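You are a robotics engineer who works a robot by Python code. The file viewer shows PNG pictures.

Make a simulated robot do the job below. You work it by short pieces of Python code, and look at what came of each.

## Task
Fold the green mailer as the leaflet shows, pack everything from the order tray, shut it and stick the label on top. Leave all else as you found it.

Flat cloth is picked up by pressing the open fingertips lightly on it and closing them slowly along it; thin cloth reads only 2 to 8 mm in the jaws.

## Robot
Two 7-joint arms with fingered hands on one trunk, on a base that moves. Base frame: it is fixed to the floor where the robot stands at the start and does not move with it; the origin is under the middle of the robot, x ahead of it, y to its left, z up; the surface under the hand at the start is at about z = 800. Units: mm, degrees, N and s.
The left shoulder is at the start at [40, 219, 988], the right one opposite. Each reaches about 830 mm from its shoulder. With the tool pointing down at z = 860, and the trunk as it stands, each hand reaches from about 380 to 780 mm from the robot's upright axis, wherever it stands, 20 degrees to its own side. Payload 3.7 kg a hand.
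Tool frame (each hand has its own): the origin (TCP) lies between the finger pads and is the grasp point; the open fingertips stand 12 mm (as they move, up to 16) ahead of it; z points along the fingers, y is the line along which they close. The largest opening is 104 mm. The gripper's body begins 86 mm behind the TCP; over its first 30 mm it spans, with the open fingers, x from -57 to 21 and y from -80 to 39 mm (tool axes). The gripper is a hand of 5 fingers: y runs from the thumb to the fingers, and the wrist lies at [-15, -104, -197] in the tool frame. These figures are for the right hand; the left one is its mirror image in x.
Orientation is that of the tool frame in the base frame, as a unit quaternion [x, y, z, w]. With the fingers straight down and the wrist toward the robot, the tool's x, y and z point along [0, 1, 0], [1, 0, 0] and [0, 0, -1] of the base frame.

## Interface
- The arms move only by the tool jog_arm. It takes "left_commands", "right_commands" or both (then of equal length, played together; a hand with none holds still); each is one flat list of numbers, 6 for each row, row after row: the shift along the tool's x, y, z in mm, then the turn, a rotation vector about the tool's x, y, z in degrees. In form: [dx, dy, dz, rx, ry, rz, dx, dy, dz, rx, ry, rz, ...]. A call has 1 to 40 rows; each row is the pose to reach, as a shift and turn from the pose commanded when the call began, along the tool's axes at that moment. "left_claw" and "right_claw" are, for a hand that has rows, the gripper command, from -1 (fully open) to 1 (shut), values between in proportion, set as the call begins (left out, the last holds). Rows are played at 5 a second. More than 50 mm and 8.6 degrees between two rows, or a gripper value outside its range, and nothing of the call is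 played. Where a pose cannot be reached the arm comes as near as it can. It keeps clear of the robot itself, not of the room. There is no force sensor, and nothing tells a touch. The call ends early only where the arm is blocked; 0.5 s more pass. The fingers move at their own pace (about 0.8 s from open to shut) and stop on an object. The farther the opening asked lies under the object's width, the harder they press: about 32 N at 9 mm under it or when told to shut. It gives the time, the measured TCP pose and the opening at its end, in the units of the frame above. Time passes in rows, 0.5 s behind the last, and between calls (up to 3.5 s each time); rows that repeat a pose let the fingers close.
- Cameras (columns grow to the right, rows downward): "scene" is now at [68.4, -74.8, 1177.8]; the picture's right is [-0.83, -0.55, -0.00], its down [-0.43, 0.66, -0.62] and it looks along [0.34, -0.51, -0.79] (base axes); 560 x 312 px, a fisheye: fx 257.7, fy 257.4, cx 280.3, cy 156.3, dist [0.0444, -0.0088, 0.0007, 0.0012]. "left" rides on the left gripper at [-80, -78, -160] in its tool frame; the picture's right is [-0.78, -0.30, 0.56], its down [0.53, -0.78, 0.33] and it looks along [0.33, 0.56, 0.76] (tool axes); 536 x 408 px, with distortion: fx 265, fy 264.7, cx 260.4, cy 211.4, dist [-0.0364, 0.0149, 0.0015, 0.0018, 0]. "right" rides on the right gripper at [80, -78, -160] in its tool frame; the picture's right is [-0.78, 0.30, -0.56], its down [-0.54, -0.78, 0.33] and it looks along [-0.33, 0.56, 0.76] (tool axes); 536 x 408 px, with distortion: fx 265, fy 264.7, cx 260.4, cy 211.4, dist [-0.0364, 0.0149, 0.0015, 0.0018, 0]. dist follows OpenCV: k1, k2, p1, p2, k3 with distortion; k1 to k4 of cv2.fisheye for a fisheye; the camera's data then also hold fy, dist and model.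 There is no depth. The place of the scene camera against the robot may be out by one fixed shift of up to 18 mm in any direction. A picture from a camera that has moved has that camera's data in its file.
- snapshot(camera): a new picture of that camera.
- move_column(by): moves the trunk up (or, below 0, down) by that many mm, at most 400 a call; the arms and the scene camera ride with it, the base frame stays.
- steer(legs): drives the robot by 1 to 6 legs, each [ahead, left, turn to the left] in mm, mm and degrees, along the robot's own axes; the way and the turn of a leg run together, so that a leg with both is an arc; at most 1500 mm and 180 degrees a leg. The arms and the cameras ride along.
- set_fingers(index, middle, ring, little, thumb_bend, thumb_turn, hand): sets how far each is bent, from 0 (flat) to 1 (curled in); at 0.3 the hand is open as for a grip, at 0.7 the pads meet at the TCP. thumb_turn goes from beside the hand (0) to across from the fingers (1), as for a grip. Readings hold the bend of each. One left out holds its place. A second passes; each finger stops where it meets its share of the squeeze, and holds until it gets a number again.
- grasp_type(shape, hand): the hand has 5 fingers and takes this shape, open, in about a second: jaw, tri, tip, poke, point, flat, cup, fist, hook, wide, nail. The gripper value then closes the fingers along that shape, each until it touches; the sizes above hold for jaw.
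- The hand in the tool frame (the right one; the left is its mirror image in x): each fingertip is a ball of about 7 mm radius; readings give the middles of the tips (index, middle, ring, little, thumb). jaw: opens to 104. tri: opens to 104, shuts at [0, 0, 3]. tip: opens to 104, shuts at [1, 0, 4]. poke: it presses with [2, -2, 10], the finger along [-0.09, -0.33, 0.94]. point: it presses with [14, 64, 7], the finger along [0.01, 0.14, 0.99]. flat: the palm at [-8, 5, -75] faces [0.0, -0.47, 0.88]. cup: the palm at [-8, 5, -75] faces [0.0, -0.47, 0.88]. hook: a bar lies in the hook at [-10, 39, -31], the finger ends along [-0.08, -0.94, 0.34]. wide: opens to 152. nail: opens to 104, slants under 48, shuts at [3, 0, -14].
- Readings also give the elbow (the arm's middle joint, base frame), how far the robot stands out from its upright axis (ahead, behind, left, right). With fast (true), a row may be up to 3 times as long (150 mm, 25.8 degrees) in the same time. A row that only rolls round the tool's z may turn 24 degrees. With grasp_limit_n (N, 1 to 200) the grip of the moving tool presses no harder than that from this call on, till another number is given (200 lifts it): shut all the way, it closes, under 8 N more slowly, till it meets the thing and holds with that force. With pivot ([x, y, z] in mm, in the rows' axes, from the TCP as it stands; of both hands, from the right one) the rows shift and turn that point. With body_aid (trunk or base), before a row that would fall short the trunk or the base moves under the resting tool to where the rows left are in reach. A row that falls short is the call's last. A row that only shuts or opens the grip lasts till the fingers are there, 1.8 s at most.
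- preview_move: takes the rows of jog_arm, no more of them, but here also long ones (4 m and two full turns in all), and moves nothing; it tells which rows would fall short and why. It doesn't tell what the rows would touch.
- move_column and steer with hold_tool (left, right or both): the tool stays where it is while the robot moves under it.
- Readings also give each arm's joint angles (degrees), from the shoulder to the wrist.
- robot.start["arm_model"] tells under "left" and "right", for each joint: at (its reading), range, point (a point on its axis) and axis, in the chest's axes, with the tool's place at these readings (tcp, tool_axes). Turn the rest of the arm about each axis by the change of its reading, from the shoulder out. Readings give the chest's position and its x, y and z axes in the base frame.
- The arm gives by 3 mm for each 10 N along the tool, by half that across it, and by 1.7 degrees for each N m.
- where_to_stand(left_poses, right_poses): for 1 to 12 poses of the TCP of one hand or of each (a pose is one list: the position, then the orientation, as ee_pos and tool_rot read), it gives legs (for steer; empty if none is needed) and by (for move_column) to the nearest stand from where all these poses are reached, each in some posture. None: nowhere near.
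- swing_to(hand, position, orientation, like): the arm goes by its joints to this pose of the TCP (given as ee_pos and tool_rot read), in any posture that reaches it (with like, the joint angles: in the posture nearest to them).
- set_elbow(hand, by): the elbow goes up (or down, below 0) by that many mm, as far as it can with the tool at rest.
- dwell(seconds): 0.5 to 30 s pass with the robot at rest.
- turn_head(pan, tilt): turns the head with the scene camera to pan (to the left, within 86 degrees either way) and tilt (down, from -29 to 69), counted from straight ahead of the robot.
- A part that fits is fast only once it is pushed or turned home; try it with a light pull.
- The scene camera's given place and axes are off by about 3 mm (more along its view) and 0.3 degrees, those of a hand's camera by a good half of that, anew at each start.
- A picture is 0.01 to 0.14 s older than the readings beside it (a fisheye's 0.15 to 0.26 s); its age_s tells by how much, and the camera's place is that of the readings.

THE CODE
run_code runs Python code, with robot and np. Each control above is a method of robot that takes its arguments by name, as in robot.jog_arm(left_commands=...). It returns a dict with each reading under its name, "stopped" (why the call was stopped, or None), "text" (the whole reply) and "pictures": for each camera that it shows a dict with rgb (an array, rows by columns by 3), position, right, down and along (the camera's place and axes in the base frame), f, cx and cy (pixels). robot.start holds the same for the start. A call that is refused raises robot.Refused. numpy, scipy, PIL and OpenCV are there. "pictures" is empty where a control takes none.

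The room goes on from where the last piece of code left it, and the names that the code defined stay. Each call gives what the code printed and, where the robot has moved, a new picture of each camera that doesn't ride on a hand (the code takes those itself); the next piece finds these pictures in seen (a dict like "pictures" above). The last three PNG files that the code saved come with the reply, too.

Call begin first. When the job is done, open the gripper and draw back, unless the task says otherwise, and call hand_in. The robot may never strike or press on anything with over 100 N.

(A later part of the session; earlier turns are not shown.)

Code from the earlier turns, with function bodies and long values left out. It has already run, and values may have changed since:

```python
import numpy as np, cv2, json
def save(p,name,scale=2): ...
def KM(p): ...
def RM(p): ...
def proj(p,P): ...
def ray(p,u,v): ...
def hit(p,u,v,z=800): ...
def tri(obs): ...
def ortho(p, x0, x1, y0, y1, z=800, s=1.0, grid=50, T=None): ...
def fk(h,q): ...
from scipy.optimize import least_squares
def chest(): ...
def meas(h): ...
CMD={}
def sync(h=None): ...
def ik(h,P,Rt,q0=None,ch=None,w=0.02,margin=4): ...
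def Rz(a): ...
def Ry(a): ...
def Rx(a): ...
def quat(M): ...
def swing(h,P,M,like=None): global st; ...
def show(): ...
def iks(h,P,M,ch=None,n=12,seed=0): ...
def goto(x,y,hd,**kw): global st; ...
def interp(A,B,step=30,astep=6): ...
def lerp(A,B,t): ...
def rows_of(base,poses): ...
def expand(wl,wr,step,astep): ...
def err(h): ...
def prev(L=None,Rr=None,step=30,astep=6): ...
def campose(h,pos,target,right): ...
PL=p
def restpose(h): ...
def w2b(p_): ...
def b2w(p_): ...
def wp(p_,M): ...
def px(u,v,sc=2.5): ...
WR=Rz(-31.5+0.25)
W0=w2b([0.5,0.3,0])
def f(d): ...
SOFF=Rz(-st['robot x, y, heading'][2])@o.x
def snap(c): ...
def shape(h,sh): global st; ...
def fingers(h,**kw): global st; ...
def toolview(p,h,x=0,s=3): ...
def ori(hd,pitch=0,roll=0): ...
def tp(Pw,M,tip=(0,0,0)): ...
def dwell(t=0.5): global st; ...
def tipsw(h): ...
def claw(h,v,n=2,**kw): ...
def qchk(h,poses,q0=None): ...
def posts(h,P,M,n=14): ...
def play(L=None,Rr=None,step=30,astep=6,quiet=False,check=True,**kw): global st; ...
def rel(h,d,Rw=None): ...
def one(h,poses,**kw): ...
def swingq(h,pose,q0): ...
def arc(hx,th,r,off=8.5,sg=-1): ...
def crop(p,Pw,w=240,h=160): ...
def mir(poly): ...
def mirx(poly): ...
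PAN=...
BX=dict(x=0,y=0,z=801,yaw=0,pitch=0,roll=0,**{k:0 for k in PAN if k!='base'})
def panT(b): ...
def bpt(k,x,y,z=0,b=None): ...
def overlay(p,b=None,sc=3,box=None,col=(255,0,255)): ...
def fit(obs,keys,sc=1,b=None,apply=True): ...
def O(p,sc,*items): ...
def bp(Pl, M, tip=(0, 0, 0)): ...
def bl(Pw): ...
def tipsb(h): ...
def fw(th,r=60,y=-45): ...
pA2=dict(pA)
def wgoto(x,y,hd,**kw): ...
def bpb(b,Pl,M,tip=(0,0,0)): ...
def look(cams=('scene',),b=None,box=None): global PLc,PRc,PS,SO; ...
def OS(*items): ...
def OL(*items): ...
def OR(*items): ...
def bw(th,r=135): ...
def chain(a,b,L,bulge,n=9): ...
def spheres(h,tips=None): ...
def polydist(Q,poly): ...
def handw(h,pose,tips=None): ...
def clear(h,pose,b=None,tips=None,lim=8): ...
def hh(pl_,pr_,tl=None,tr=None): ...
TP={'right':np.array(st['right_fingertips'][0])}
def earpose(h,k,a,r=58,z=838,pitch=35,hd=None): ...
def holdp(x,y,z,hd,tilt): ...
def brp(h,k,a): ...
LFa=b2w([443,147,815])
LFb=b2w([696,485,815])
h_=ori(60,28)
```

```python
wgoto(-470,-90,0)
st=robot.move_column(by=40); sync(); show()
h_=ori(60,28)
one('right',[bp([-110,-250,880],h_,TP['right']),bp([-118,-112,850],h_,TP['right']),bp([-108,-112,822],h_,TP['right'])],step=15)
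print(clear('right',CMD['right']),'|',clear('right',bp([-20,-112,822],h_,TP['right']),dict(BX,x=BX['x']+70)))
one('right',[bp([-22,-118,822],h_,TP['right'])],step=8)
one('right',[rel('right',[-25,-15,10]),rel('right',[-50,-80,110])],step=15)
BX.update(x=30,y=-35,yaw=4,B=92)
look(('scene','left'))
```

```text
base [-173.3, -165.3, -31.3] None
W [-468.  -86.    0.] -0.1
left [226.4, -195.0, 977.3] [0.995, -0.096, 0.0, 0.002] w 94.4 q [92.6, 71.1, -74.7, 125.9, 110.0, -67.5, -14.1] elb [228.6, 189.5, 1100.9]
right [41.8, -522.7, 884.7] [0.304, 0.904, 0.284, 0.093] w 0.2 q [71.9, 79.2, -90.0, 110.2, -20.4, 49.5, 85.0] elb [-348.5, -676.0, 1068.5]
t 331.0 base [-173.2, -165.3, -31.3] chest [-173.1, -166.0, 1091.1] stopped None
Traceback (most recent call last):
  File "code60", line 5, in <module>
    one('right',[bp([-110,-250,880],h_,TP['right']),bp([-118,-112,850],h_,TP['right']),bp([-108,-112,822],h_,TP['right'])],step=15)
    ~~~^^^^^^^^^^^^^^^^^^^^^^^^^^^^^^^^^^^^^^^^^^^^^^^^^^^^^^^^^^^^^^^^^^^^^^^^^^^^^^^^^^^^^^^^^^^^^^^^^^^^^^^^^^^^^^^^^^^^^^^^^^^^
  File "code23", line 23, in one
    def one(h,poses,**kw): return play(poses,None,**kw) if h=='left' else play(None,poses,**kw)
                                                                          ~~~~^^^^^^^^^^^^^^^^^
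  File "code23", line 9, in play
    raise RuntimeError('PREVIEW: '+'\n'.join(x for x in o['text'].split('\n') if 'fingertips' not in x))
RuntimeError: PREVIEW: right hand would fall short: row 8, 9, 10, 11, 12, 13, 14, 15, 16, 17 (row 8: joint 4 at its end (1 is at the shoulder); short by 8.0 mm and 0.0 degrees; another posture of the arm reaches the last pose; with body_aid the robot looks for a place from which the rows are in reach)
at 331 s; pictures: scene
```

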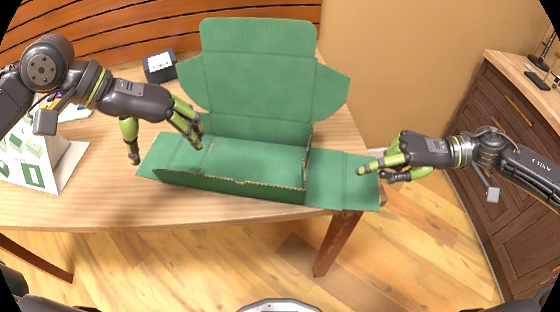

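```python
h_=ori(82,30)
W_=[bp([-112,-230,870],h_,TP['right']),bp([-112,-108,850],h_,TP['right']),bp([-108,-108,830],h_,TP['right'])]
qchk('right',W_); print([clear('right',w) for w in W_])
one('right',W_,step=15)
one('right',[bp([-25,-112,830],h_,TP['right'])],step=8)
one('right',[rel('right',[-22,-10,10]),rel('right',[-30,-120,100])],step=15)
BX.update(x=30,y=-35,yaw=4,B=92)
look(('scene','left'))
```

```text
right [-158. -288.  844.] [ 66.  92. -96. 126. -23.  31.  81.] 0.0
right [-137. -168.  824.] [  82.   68. -116.  130.  -25.    4.   88.] 0.0
right [-133. -169.  804.] [  74.   68. -110.  127.  -25.    5.   85.] 0.0
['', '', '']
right err ([-1.4, -0.6, -0.4], [-0.0, -0.5, -0.0]) q [67, 69, -103, 128, -46, 7, 104]
right err ([-1.8, -0.8, 1.4], [-0.0, -0.5, -0.0]) q [64, 63, -92, 111, -38, 20, 99]
right err ([-2.2, -0.0, 0.1], [-0.0, -0.5, 0.1]) q [70, 86, -83, 115, -29, 42, 99]
at 341 s; pictures: scene, a.png, b.png
```

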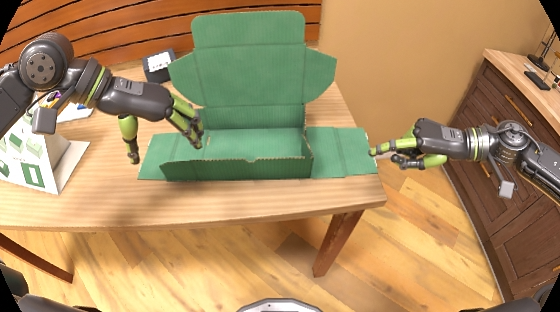

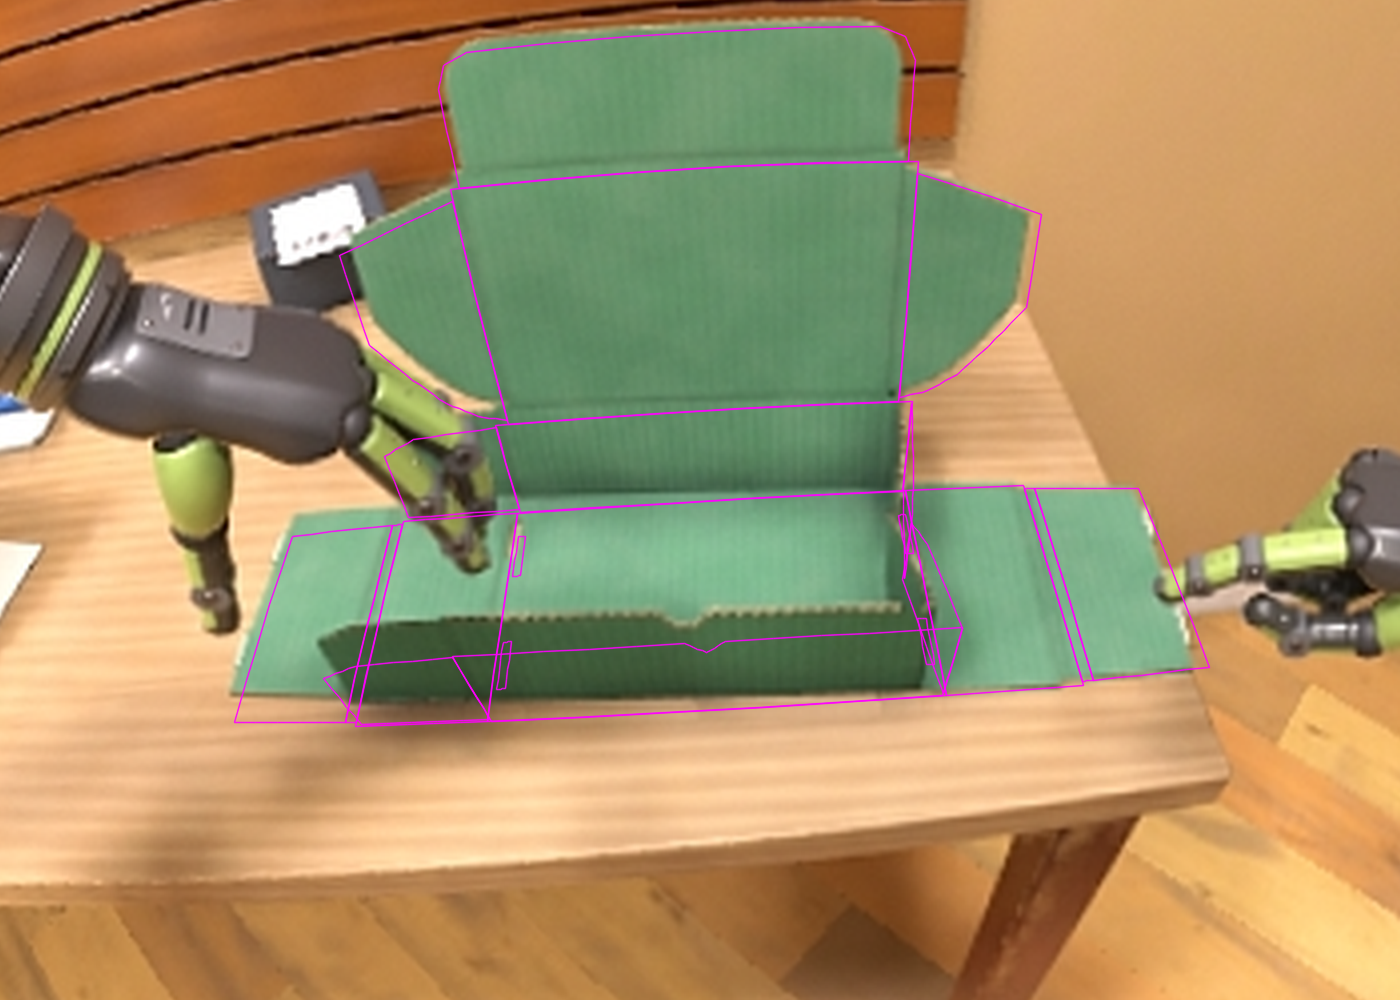

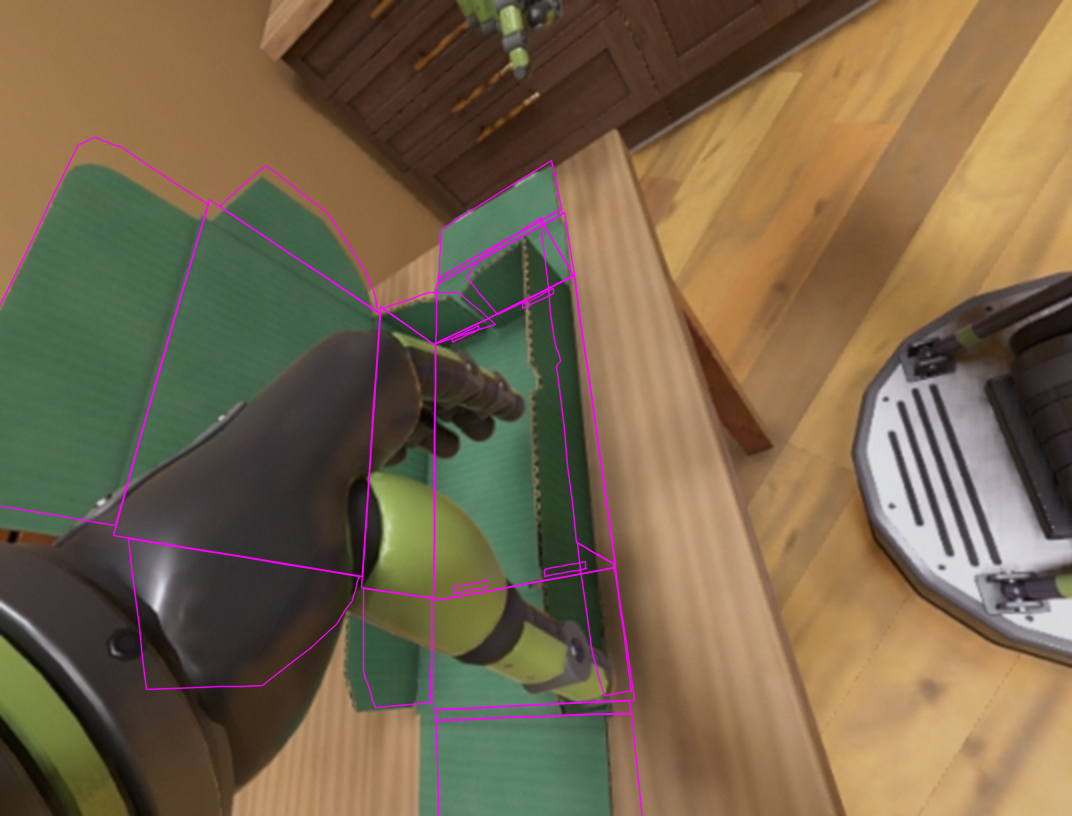

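```python
def zoom(p,Pw,w=120,h=90,sc=8,name='a.png'):
    save(crop(p,Pw,w,h),name,sc)
zoom(PS,[-20,-140,840])
save(snap('right'),'b.png',2)
```

```text
at 341 s; pictures: a.png, b.png
```

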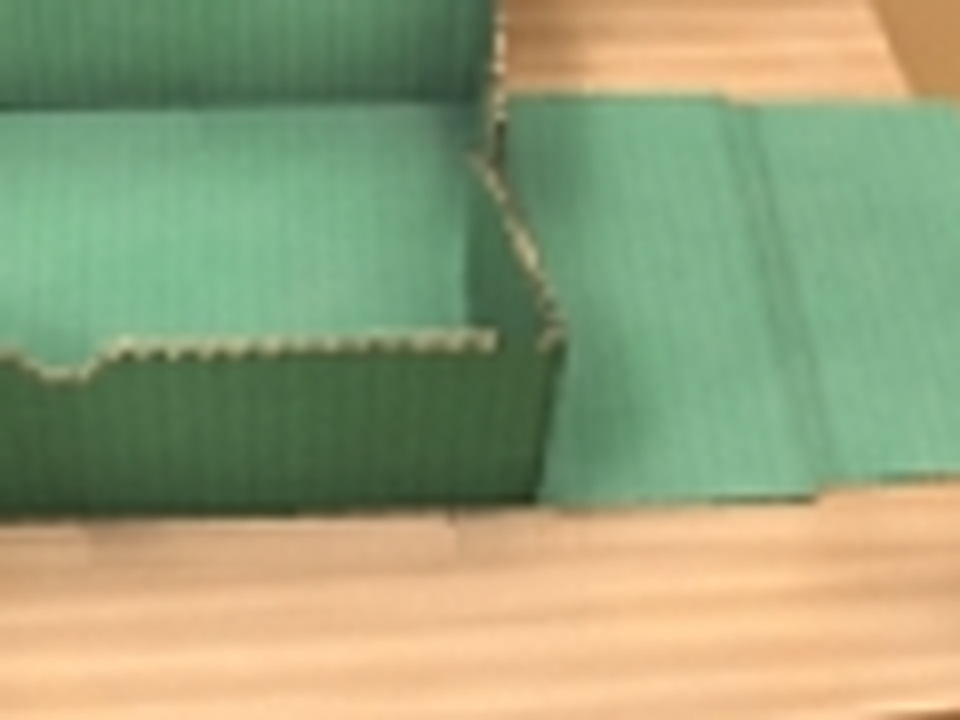

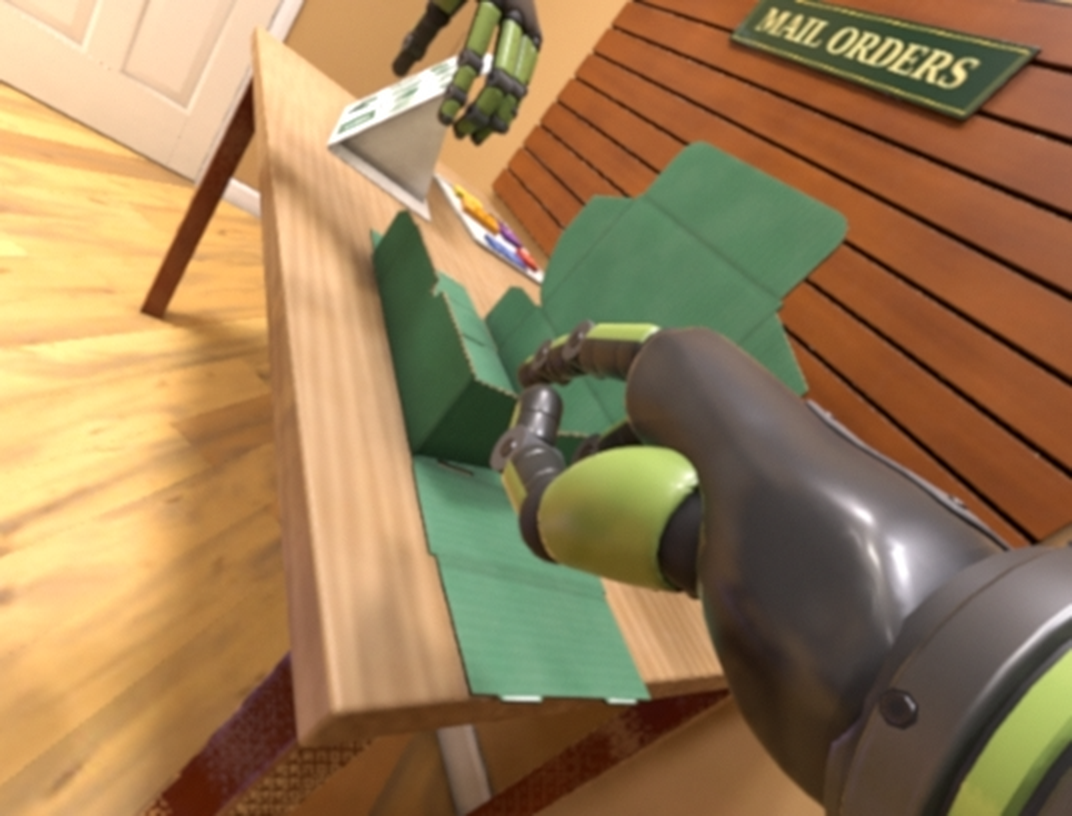

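```python
PRc=snap('right')
fit(OS(('IL',(-76,289),(231,692)),('IL',(76,289),(294,515)),('DL',(289,187),(352,239)),('DR',(289,-187),(1030,208)),('F',(-149,0),(686,625)),('FL',(-142,203),(320,638)))+OR(('IR',(-76,-289),(472,694)),('IR',(76,-289),(649,699)),('F',(-159,-126),(474,377)),('DR',(289,-187),(807,392)),('base',(-82,-128),(412,455))),['x','y','yaw','B','F'])
shape('right','jaw')
def holdr(x,y,z,hd,tilt=0): return bp([x,y,z-3.5],Ry(tilt)@ori(hd),(0,0,3.5))
play([tp([-120,230,1000],ori(-70))],[rel('right',[0,0,80]),holdr(-30,-60,960,70)],right_claw=-0.8)
W_=[holdr(-10,-20,900,70),holdr(-10,-20,830,70)]
print([clear('right',w) for w in W_]); qchk('right',W_)
look(('scene',))
```

```text
{'x': 41.3, 'y': -26.8, 'yaw': 1.8, 'B': 91.3, 'F': 86.8} res 2.7
left err ([0.7, -0.9, 1.2], [-0.2, 0.0, -0.0]) q [90, 87, -69, 115, 123, -80, -39]
right err ([-1.7, -1.3, -0.1], [0.1, -0.0, -0.1]) q [100, 31, -91, 96, -76, 56, 172]
['', '']
right [ 32. -47. 900.] [ 102.   21. -106.   88.  -71.   42.  168.] 0.0
right [ 32. -47. 830.] [  95.   20. -110.   86.  -76.   35.  168.] 0.0
at 346 s; pictures: scene, a.png
```

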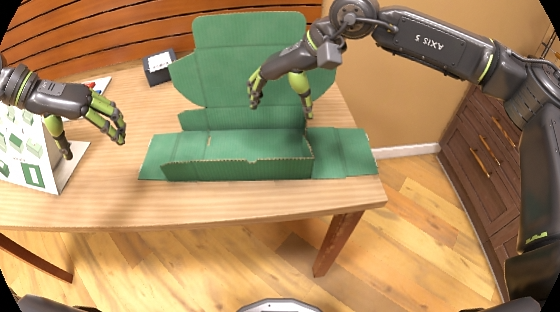

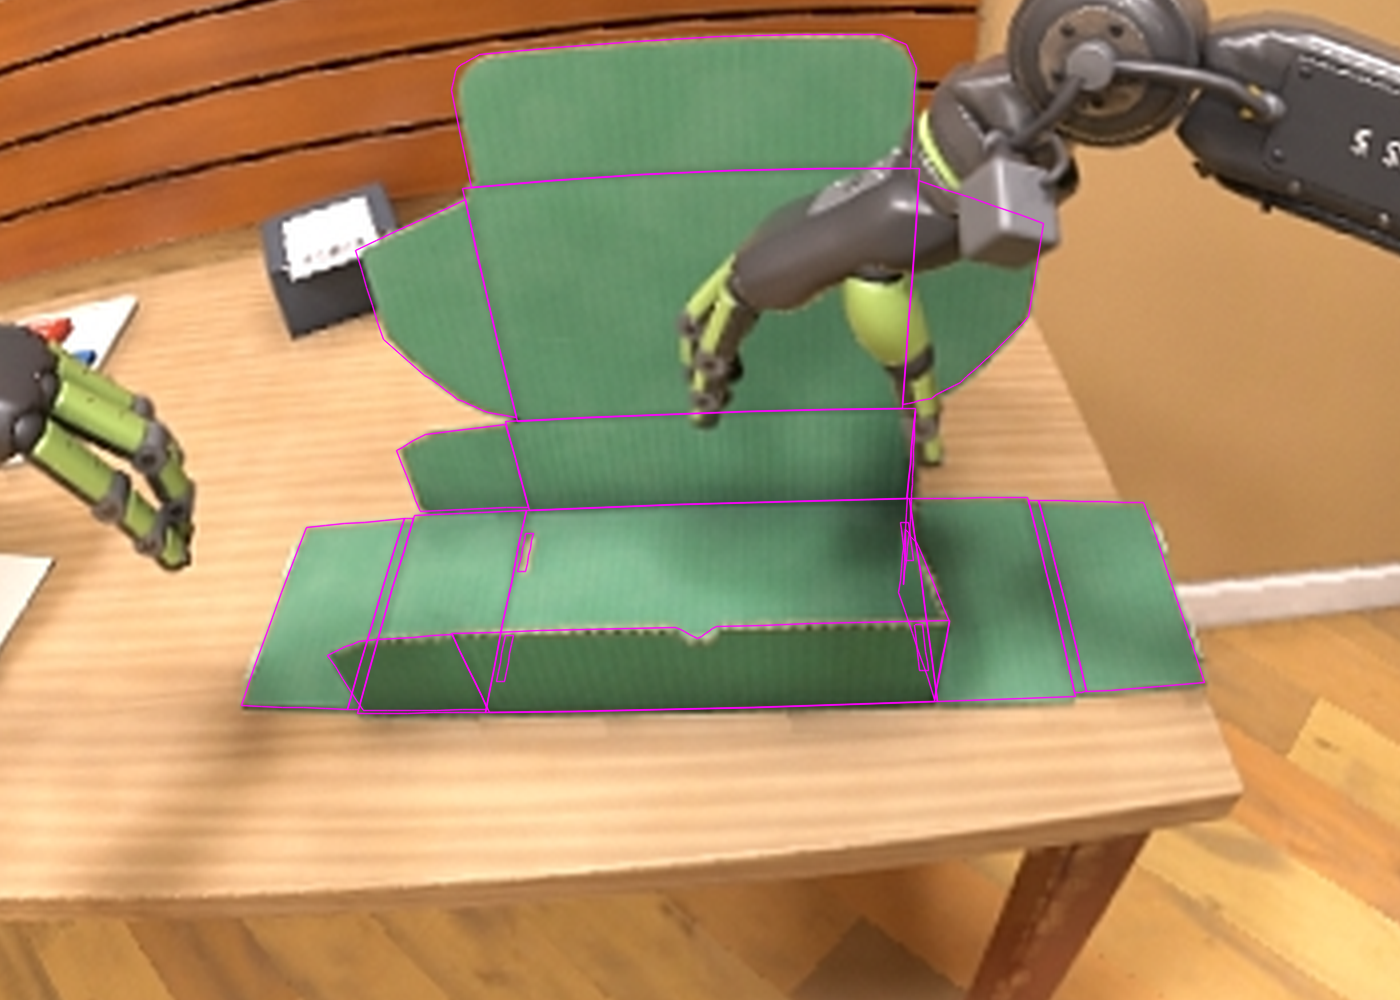

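```python
one('right',[tp([-120,-400,1050],ori(70,25))])
swingq('right',tp([-120,-420,1050],ori(60,15)),[85,75,-70,110,115,-70,-30])
one('right',[holdr(-30,-60,960,70),holdr(-10,-20,900,70),holdr(-10,-20,830,70)])
for z in(816,814,812,810):
    one('right',[holdr(-10,-20,z,70)],quiet=True); print(z,err('right'),tipsb('right')[:,2])
```

```text
right err ([-4.9, -0.9, -0.5], [-0.0, -0.5, -0.1]) q [91, 97, -74, 110, -32, 70, 122]
right swung ([-1.2, -0.7, 0.1], [-0.2, 0.0, 0.1]) [85, 96, -61, 112, 134, -72, -41]
right err ([0.9, -0.3, 1.2], [-0.1, 0.0, 0.0]) q [78, 22, -85, 87, 85, -53, -10]
816 ([-1.1, 0.2, 0.1], [0.0, 0.1, 0.0]) [811.7 812.  816.2 833.8 812.6]
814 ([-0.7, -0.4, 0.7], [-0.1, 0.0, 0.0]) [810.2 810.6 814.8 832.4 811.3]
812 ([-0.4, -0.0, 2.8], [0.3, -0.2, 0.2]) [810.7 812.2 815.3 832.9 811. ]
810 ([-0.1, 0.5, 4.9], [0.4, -0.6, 0.2]) [811.1 812.1 815.8 833.4 810.8]
at 361 s; pictures: scene
```

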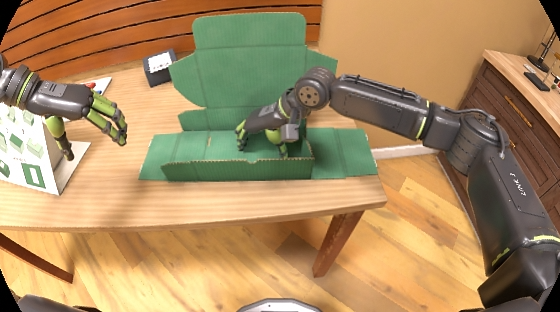

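```python
one('right',[holdr(-10,-20,811,70)],quiet=True)
one('right',[rel('right',[-48,-68,0])],step=5)
BX.update(x=BX['x']-48,y=BX['y']-68)
one('right',[rel('right',[0,0,15])],quiet=True)
shape('left','point'); dwell(1); TP['left']=np.array(st['left_fingertips'][0]); print(st['left_fingertips'])
look(('scene','right'))
```

```text
right err ([2.5, 1.4, 3.4], [0.3, -0.7, 0.1]) q [76, 37, -87, 103, 82, -50, -7]
[[-14.2, 63.1, 0.2], [9.8, -6.6, -57.2], [24.3, -9.7, -61.7], [37.4, -10.3, -66.7], [-17.4, 30.5, -26.9]]
at 368 s; pictures: scene, a.png, b.png
```

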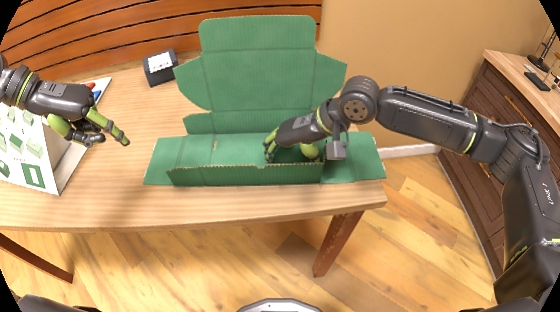

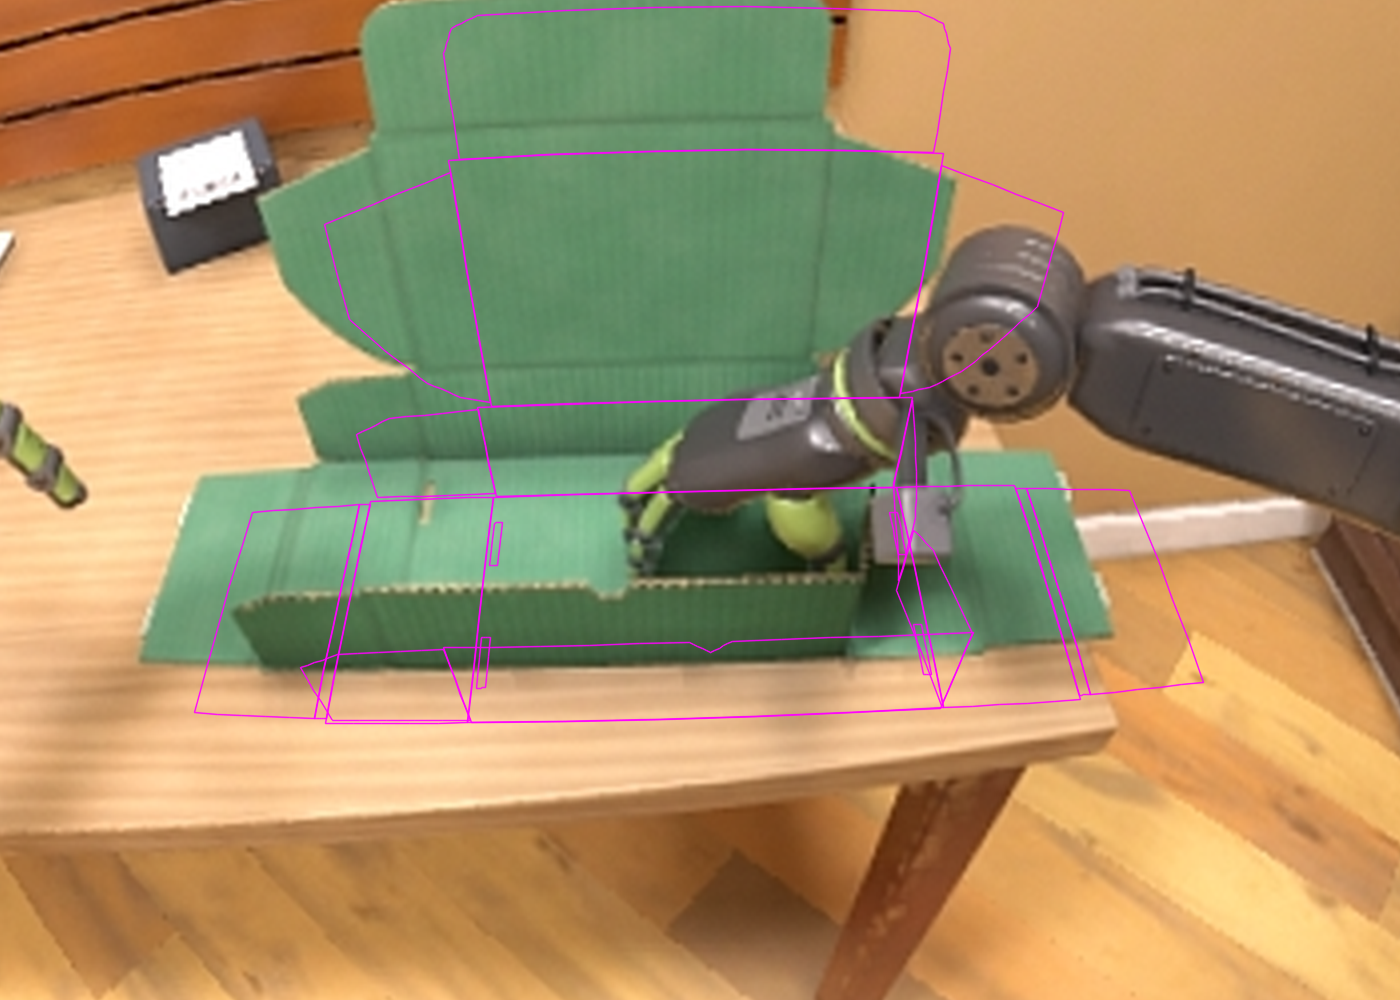

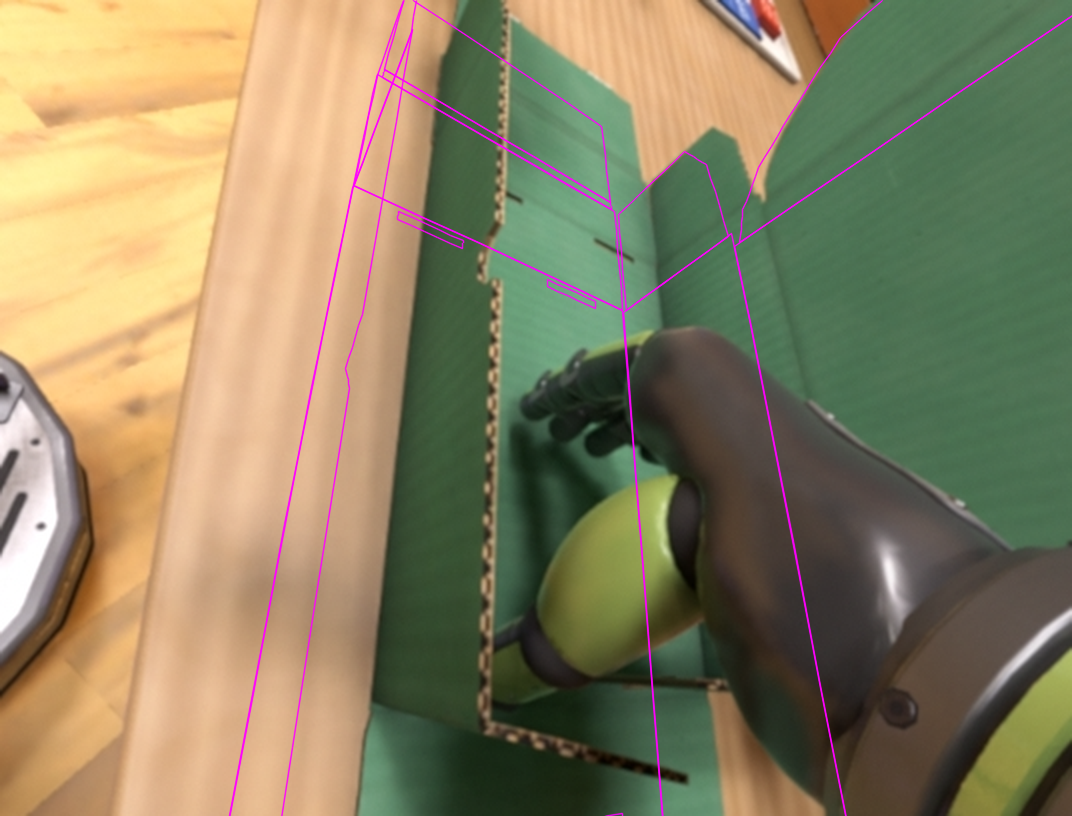

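```python
one('right',[rel('right',[25,50,15]),rel('right',[25,50,110])],step=15)
BX.update(x=25,y=-45)
look(('scene','right'))
```

```text
right err ([0.7, 0.9, -0.4], [0.0, 0.0, 0.1]) q [88, 27, -80, 95, 92, -62, -4]
at 371 s; pictures: scene, a.png, b.png
```

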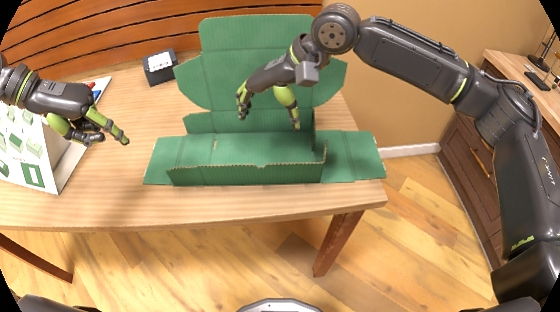

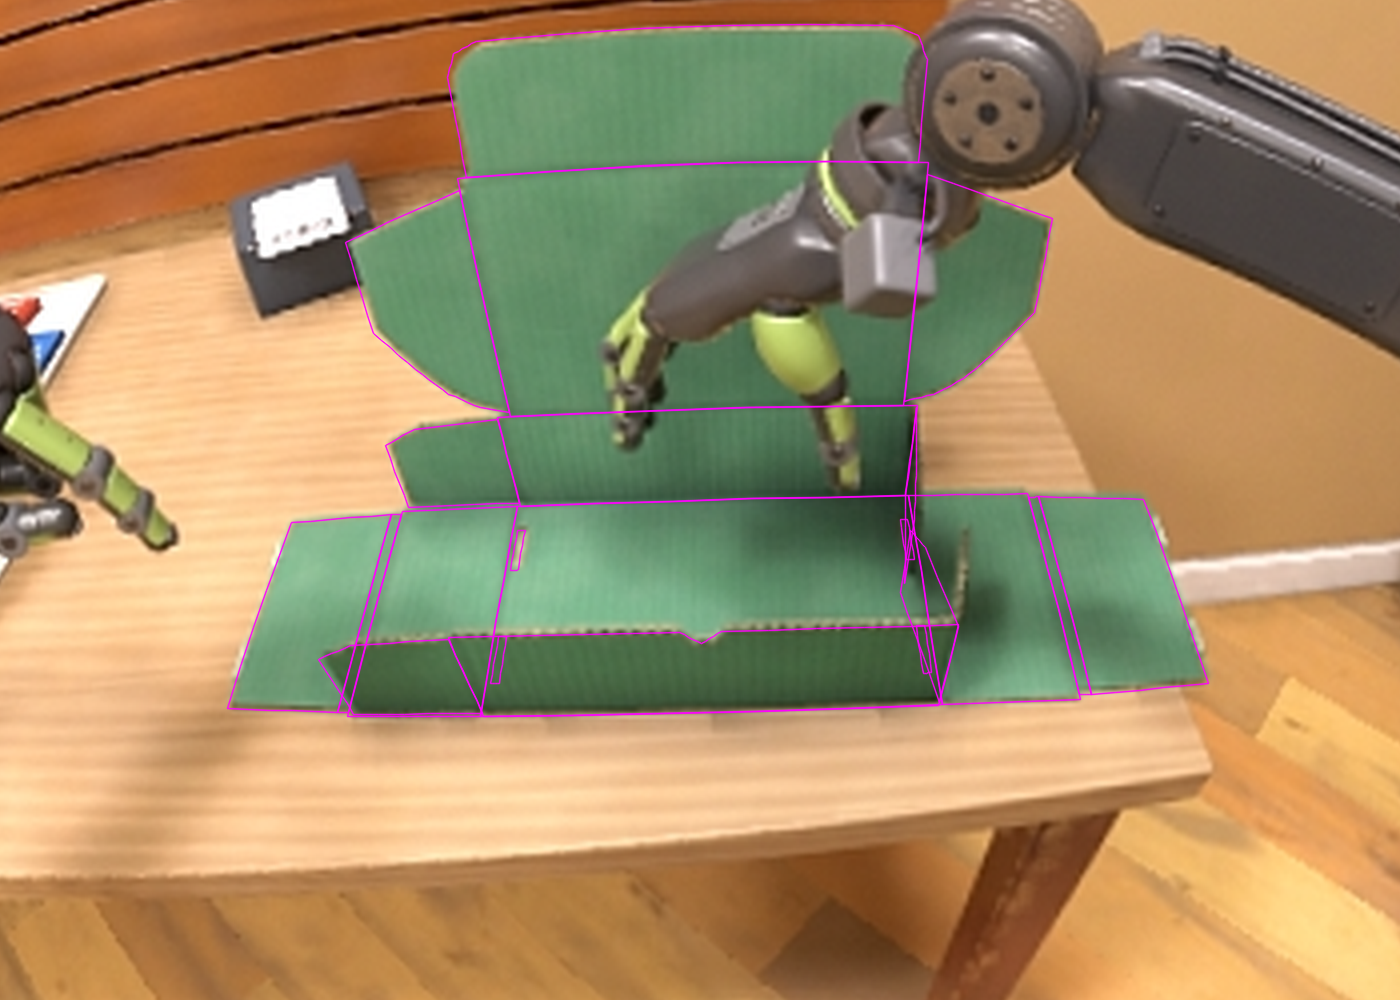

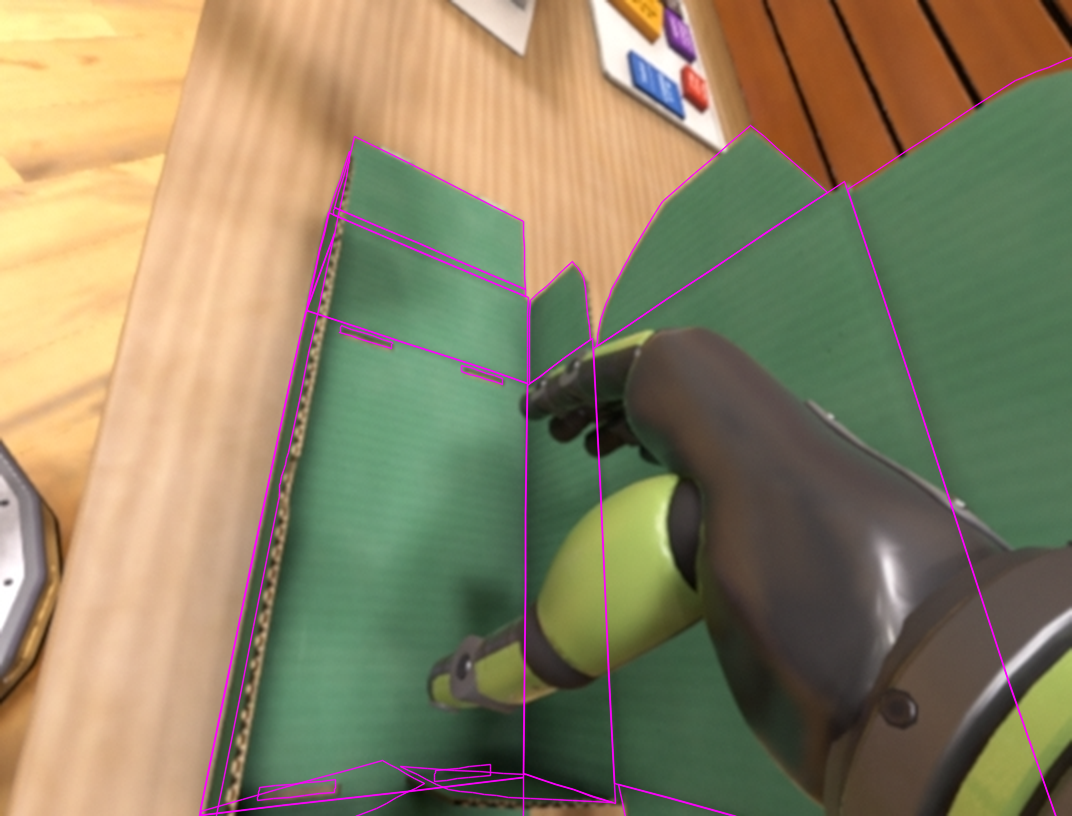

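```python
BX.update(FR=72,BR=93,F=88)
G=[-83,-35,852]
W_=[bp([G[0],G[1],930],ori(20)),bp(G,ori(9)),tp([-85,-150,854],ori(16))]
qchk('right',W_)
one('right',[bp([G[0],G[1],930],ori(12))],right_claw=0)
one('right',[bp(G,ori(9))],step=15)
claw('right',1,n=5)
one('right',[tp([-85,-150,854],ori(15))],step=8,astep=3)
claw('right',0,n=3)
one('right',[rel('right',[0,0,80]),tp([-30,-130,950],ori(70))])
BX.update(x=-8,y=-104,yaw=8)
look(('scene','right'))
```

```text
right [-57. -83. 930.] [ 86.  26. -78. 123.  57. -89.  72.] 0.0
right [-57. -83. 852.] [ 77.  23. -87. 122.  42. -92.  85.] 0.0
right [ -85. -150.  854.] [ 77.  39. -86. 135.  43. -86.  79.] 0.0
right err ([0.2, 0.2, 0.8], [-0.1, -0.2, -0.4]) q [93, 24, -87, 122, 58, -88, 85]
right err ([-0.7, 0.5, 1.2], [0.2, 0.1, 0.1]) q [86, 23, -95, 122, 46, -86, 91]
right err ([-1.1, 0.4, 0.2], [0.1, -0.2, 0.1]) q [86, 38, -96, 135, 44, -82, 86]
right err ([0.7, -0.6, -0.7], [0.0, 0.1, 0.3]) q [91, 40, -82, 109, 95, -61, -2]
at 385 s; pictures: scene, a.png, b.png
```

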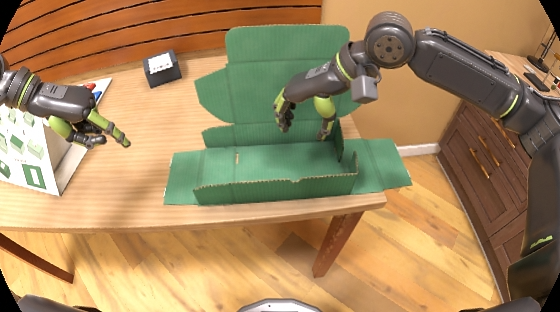

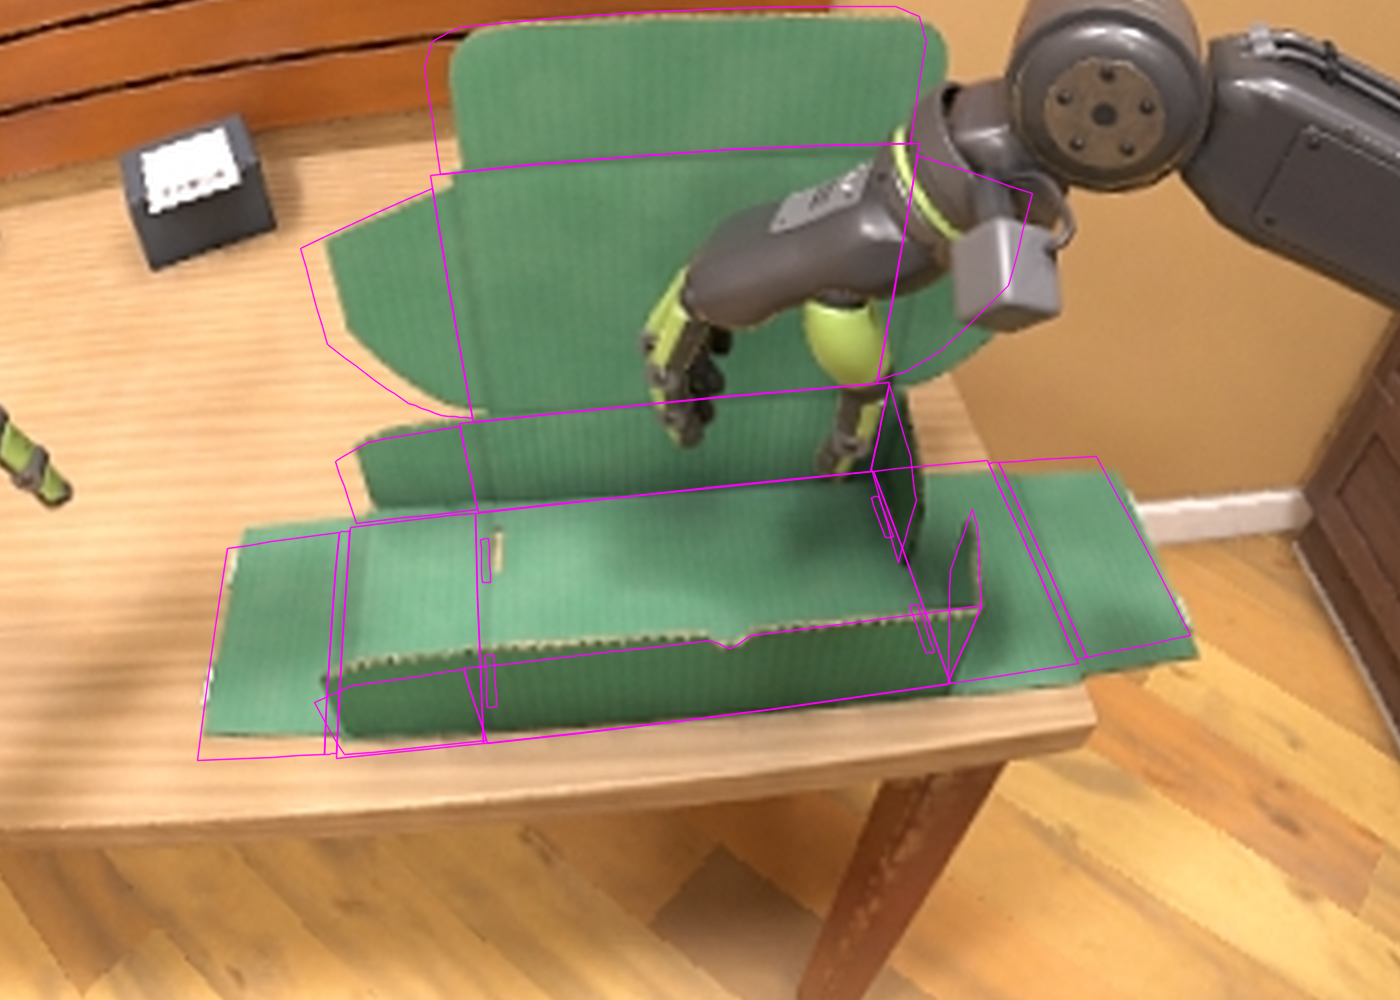

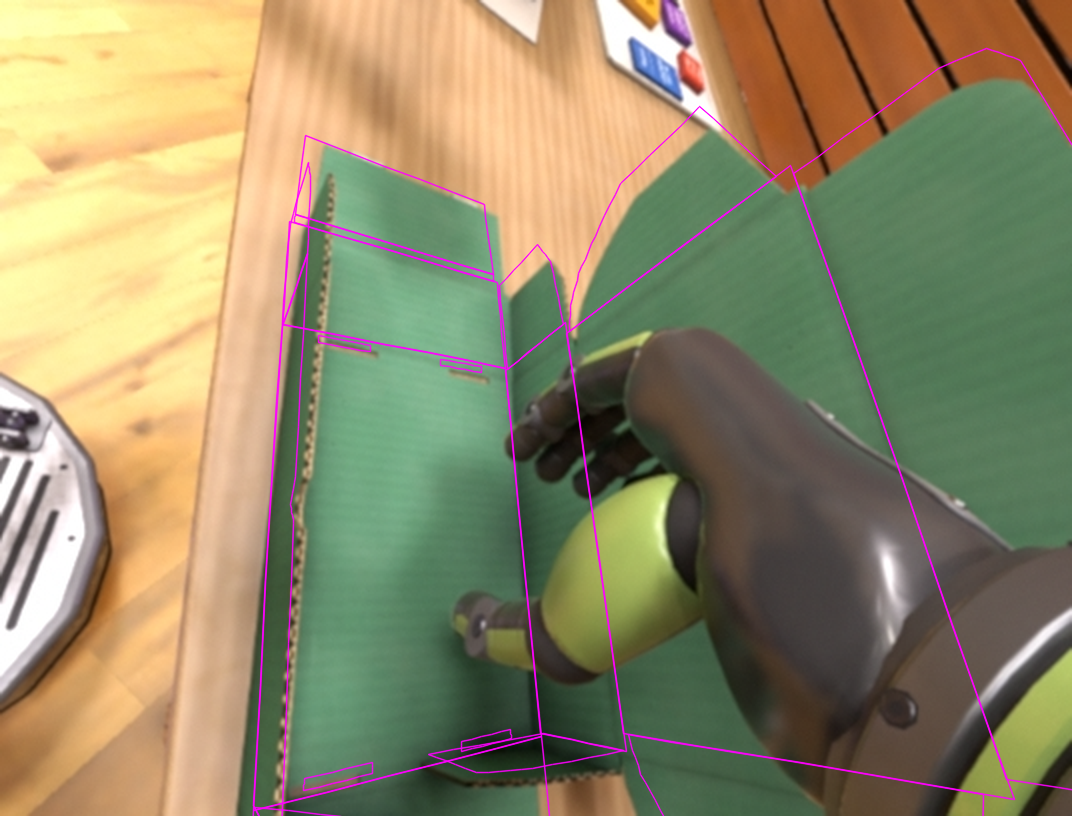

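```python
from scipy.ndimage import distance_transform_edt as edt, map_coordinates
def gmask(p,sc=2):
    im=cv2.resize(p['rgb'],None,fx=sc,fy=sc,interpolation=cv2.INTER_CUBIC).astype(float); r_,g,b_=im[...,0],im[...,1],im[...,2]
    m=(g-r_>0.10*g+2)&(b_>0.55*r_+0.12*g)&(g>b_)
    m=cv2.morphologyEx(m.astype(np.uint8),cv2.MORPH_CLOSE,np.ones((5,5),np.uint8)); m=cv2.morphologyEx(m,cv2.MORPH_OPEN,np.ones((3,3),np.uint8))
    return m>0
EDG={}
for k,v in PAN.items():
    Q=np.array([[*q,0] for q in v[3]+v[3][:1]],float); EDG[k]=np.concatenate([np.linspace(Q[i],Q[i+1],max(2,int(np.linalg.norm(Q[i+1]-Q[i])/6)),endpoint=False) for i in range(len(Q)-1)])
def auto(keys,cams=('scene','left','right'),b=None,apply=True,sched=(14,8,5,3)):
    b0=dict(b or BX); sc=2; D=[]
    for c_ in cams:
        p=snap(c_) if isinstance(c_,str) else c_; m=gmask(p,sc); D.append((p,(edt(~m)-edt(m))/sc))
    names=np.concatenate([[k]*len(v) for k,v in EDG.items()])
    def pts(bb):
        Ts=panT(bb); return np.concatenate([EDG[k]@Ts[k][0].T+Ts[k][1] for k in EDG])@WR.T+W0
    v=np.array([b0[k] for k in keys],float); v0=v.copy()
    for thr in sched:
        bb=dict(b0,**dict(zip(keys,v))); Pw=pts(bb); sel=[]
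        for p,sd in D:
            uv=(proj(p,Pw)+.5)*sc-.5; mm=np.zeros(sd.shape,np.uint8)
            for k in EDG:
                q=uv[names==k]; q=q[q.min(1)>-5000]
                if len(q)>2: cv2.fillPoly(mm,[np.round(q).astype(np.int32)],1)
            mm=cv2.morphologyEx(mm,cv2.MORPH_CLOSE,np.ones((7,7),np.uint8)); din=edt(mm>0)
            ok=(uv[:,0]>6)&(uv[:,1]>6)&(uv[:,0]<sd.shape[1]-7)&(uv[:,1]<sd.shape[0]-7); idx=np.where(ok)[0]
            idx=idx[map_coordinates(din,uv[idx,::-1].T,order=1)<2.0]
            idx=idx[abs(map_coordinates(sd,uv[idx,::-1].T,order=1))<thr]; sel.append(idx)
        def f(x):
            Pw=pts(dict(b0,**dict(zip(keys,x))))
            return np.concatenate([map_coordinates(sd,((proj(p,Pw[i])+.5)*sc-.5)[:,::-1].T,order=1,mode='nearest') for (p,sd),i in zip(D,sel)]+[0.1*(x-v0)])
        o=least_squares(f,v,loss='soft_l1',f_scale=thr/4,diff_step=None,x_scale=1.0,jac=lambda x:np.array([(f(x+0.3*e)-f(x-0.3*e))/0.6 for e in np.eye(len(x))]).T,max_nfev=12); v=o.x
    res={k:round(float(x),1) for k,x in zip(keys,v)}; print(res,'n',[len(i) for i in sel],'rms',np.sqrt(np.mean(o.fun**2)).round(2))
    if apply: BX.update(res)
BX.update(x=-5,y=-110,yaw=4.5)
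auto(['x','y','yaw','B','F'],cams=('scene','right'))
look(('scene','right'))
```

```text
{'x': -6.7, 'y': -111.0, 'yaw': 5.1, 'B': 92.2, 'F': 87.8} n [360, 238] rms 1.04
at 385 s; pictures: a.png, b.png
```

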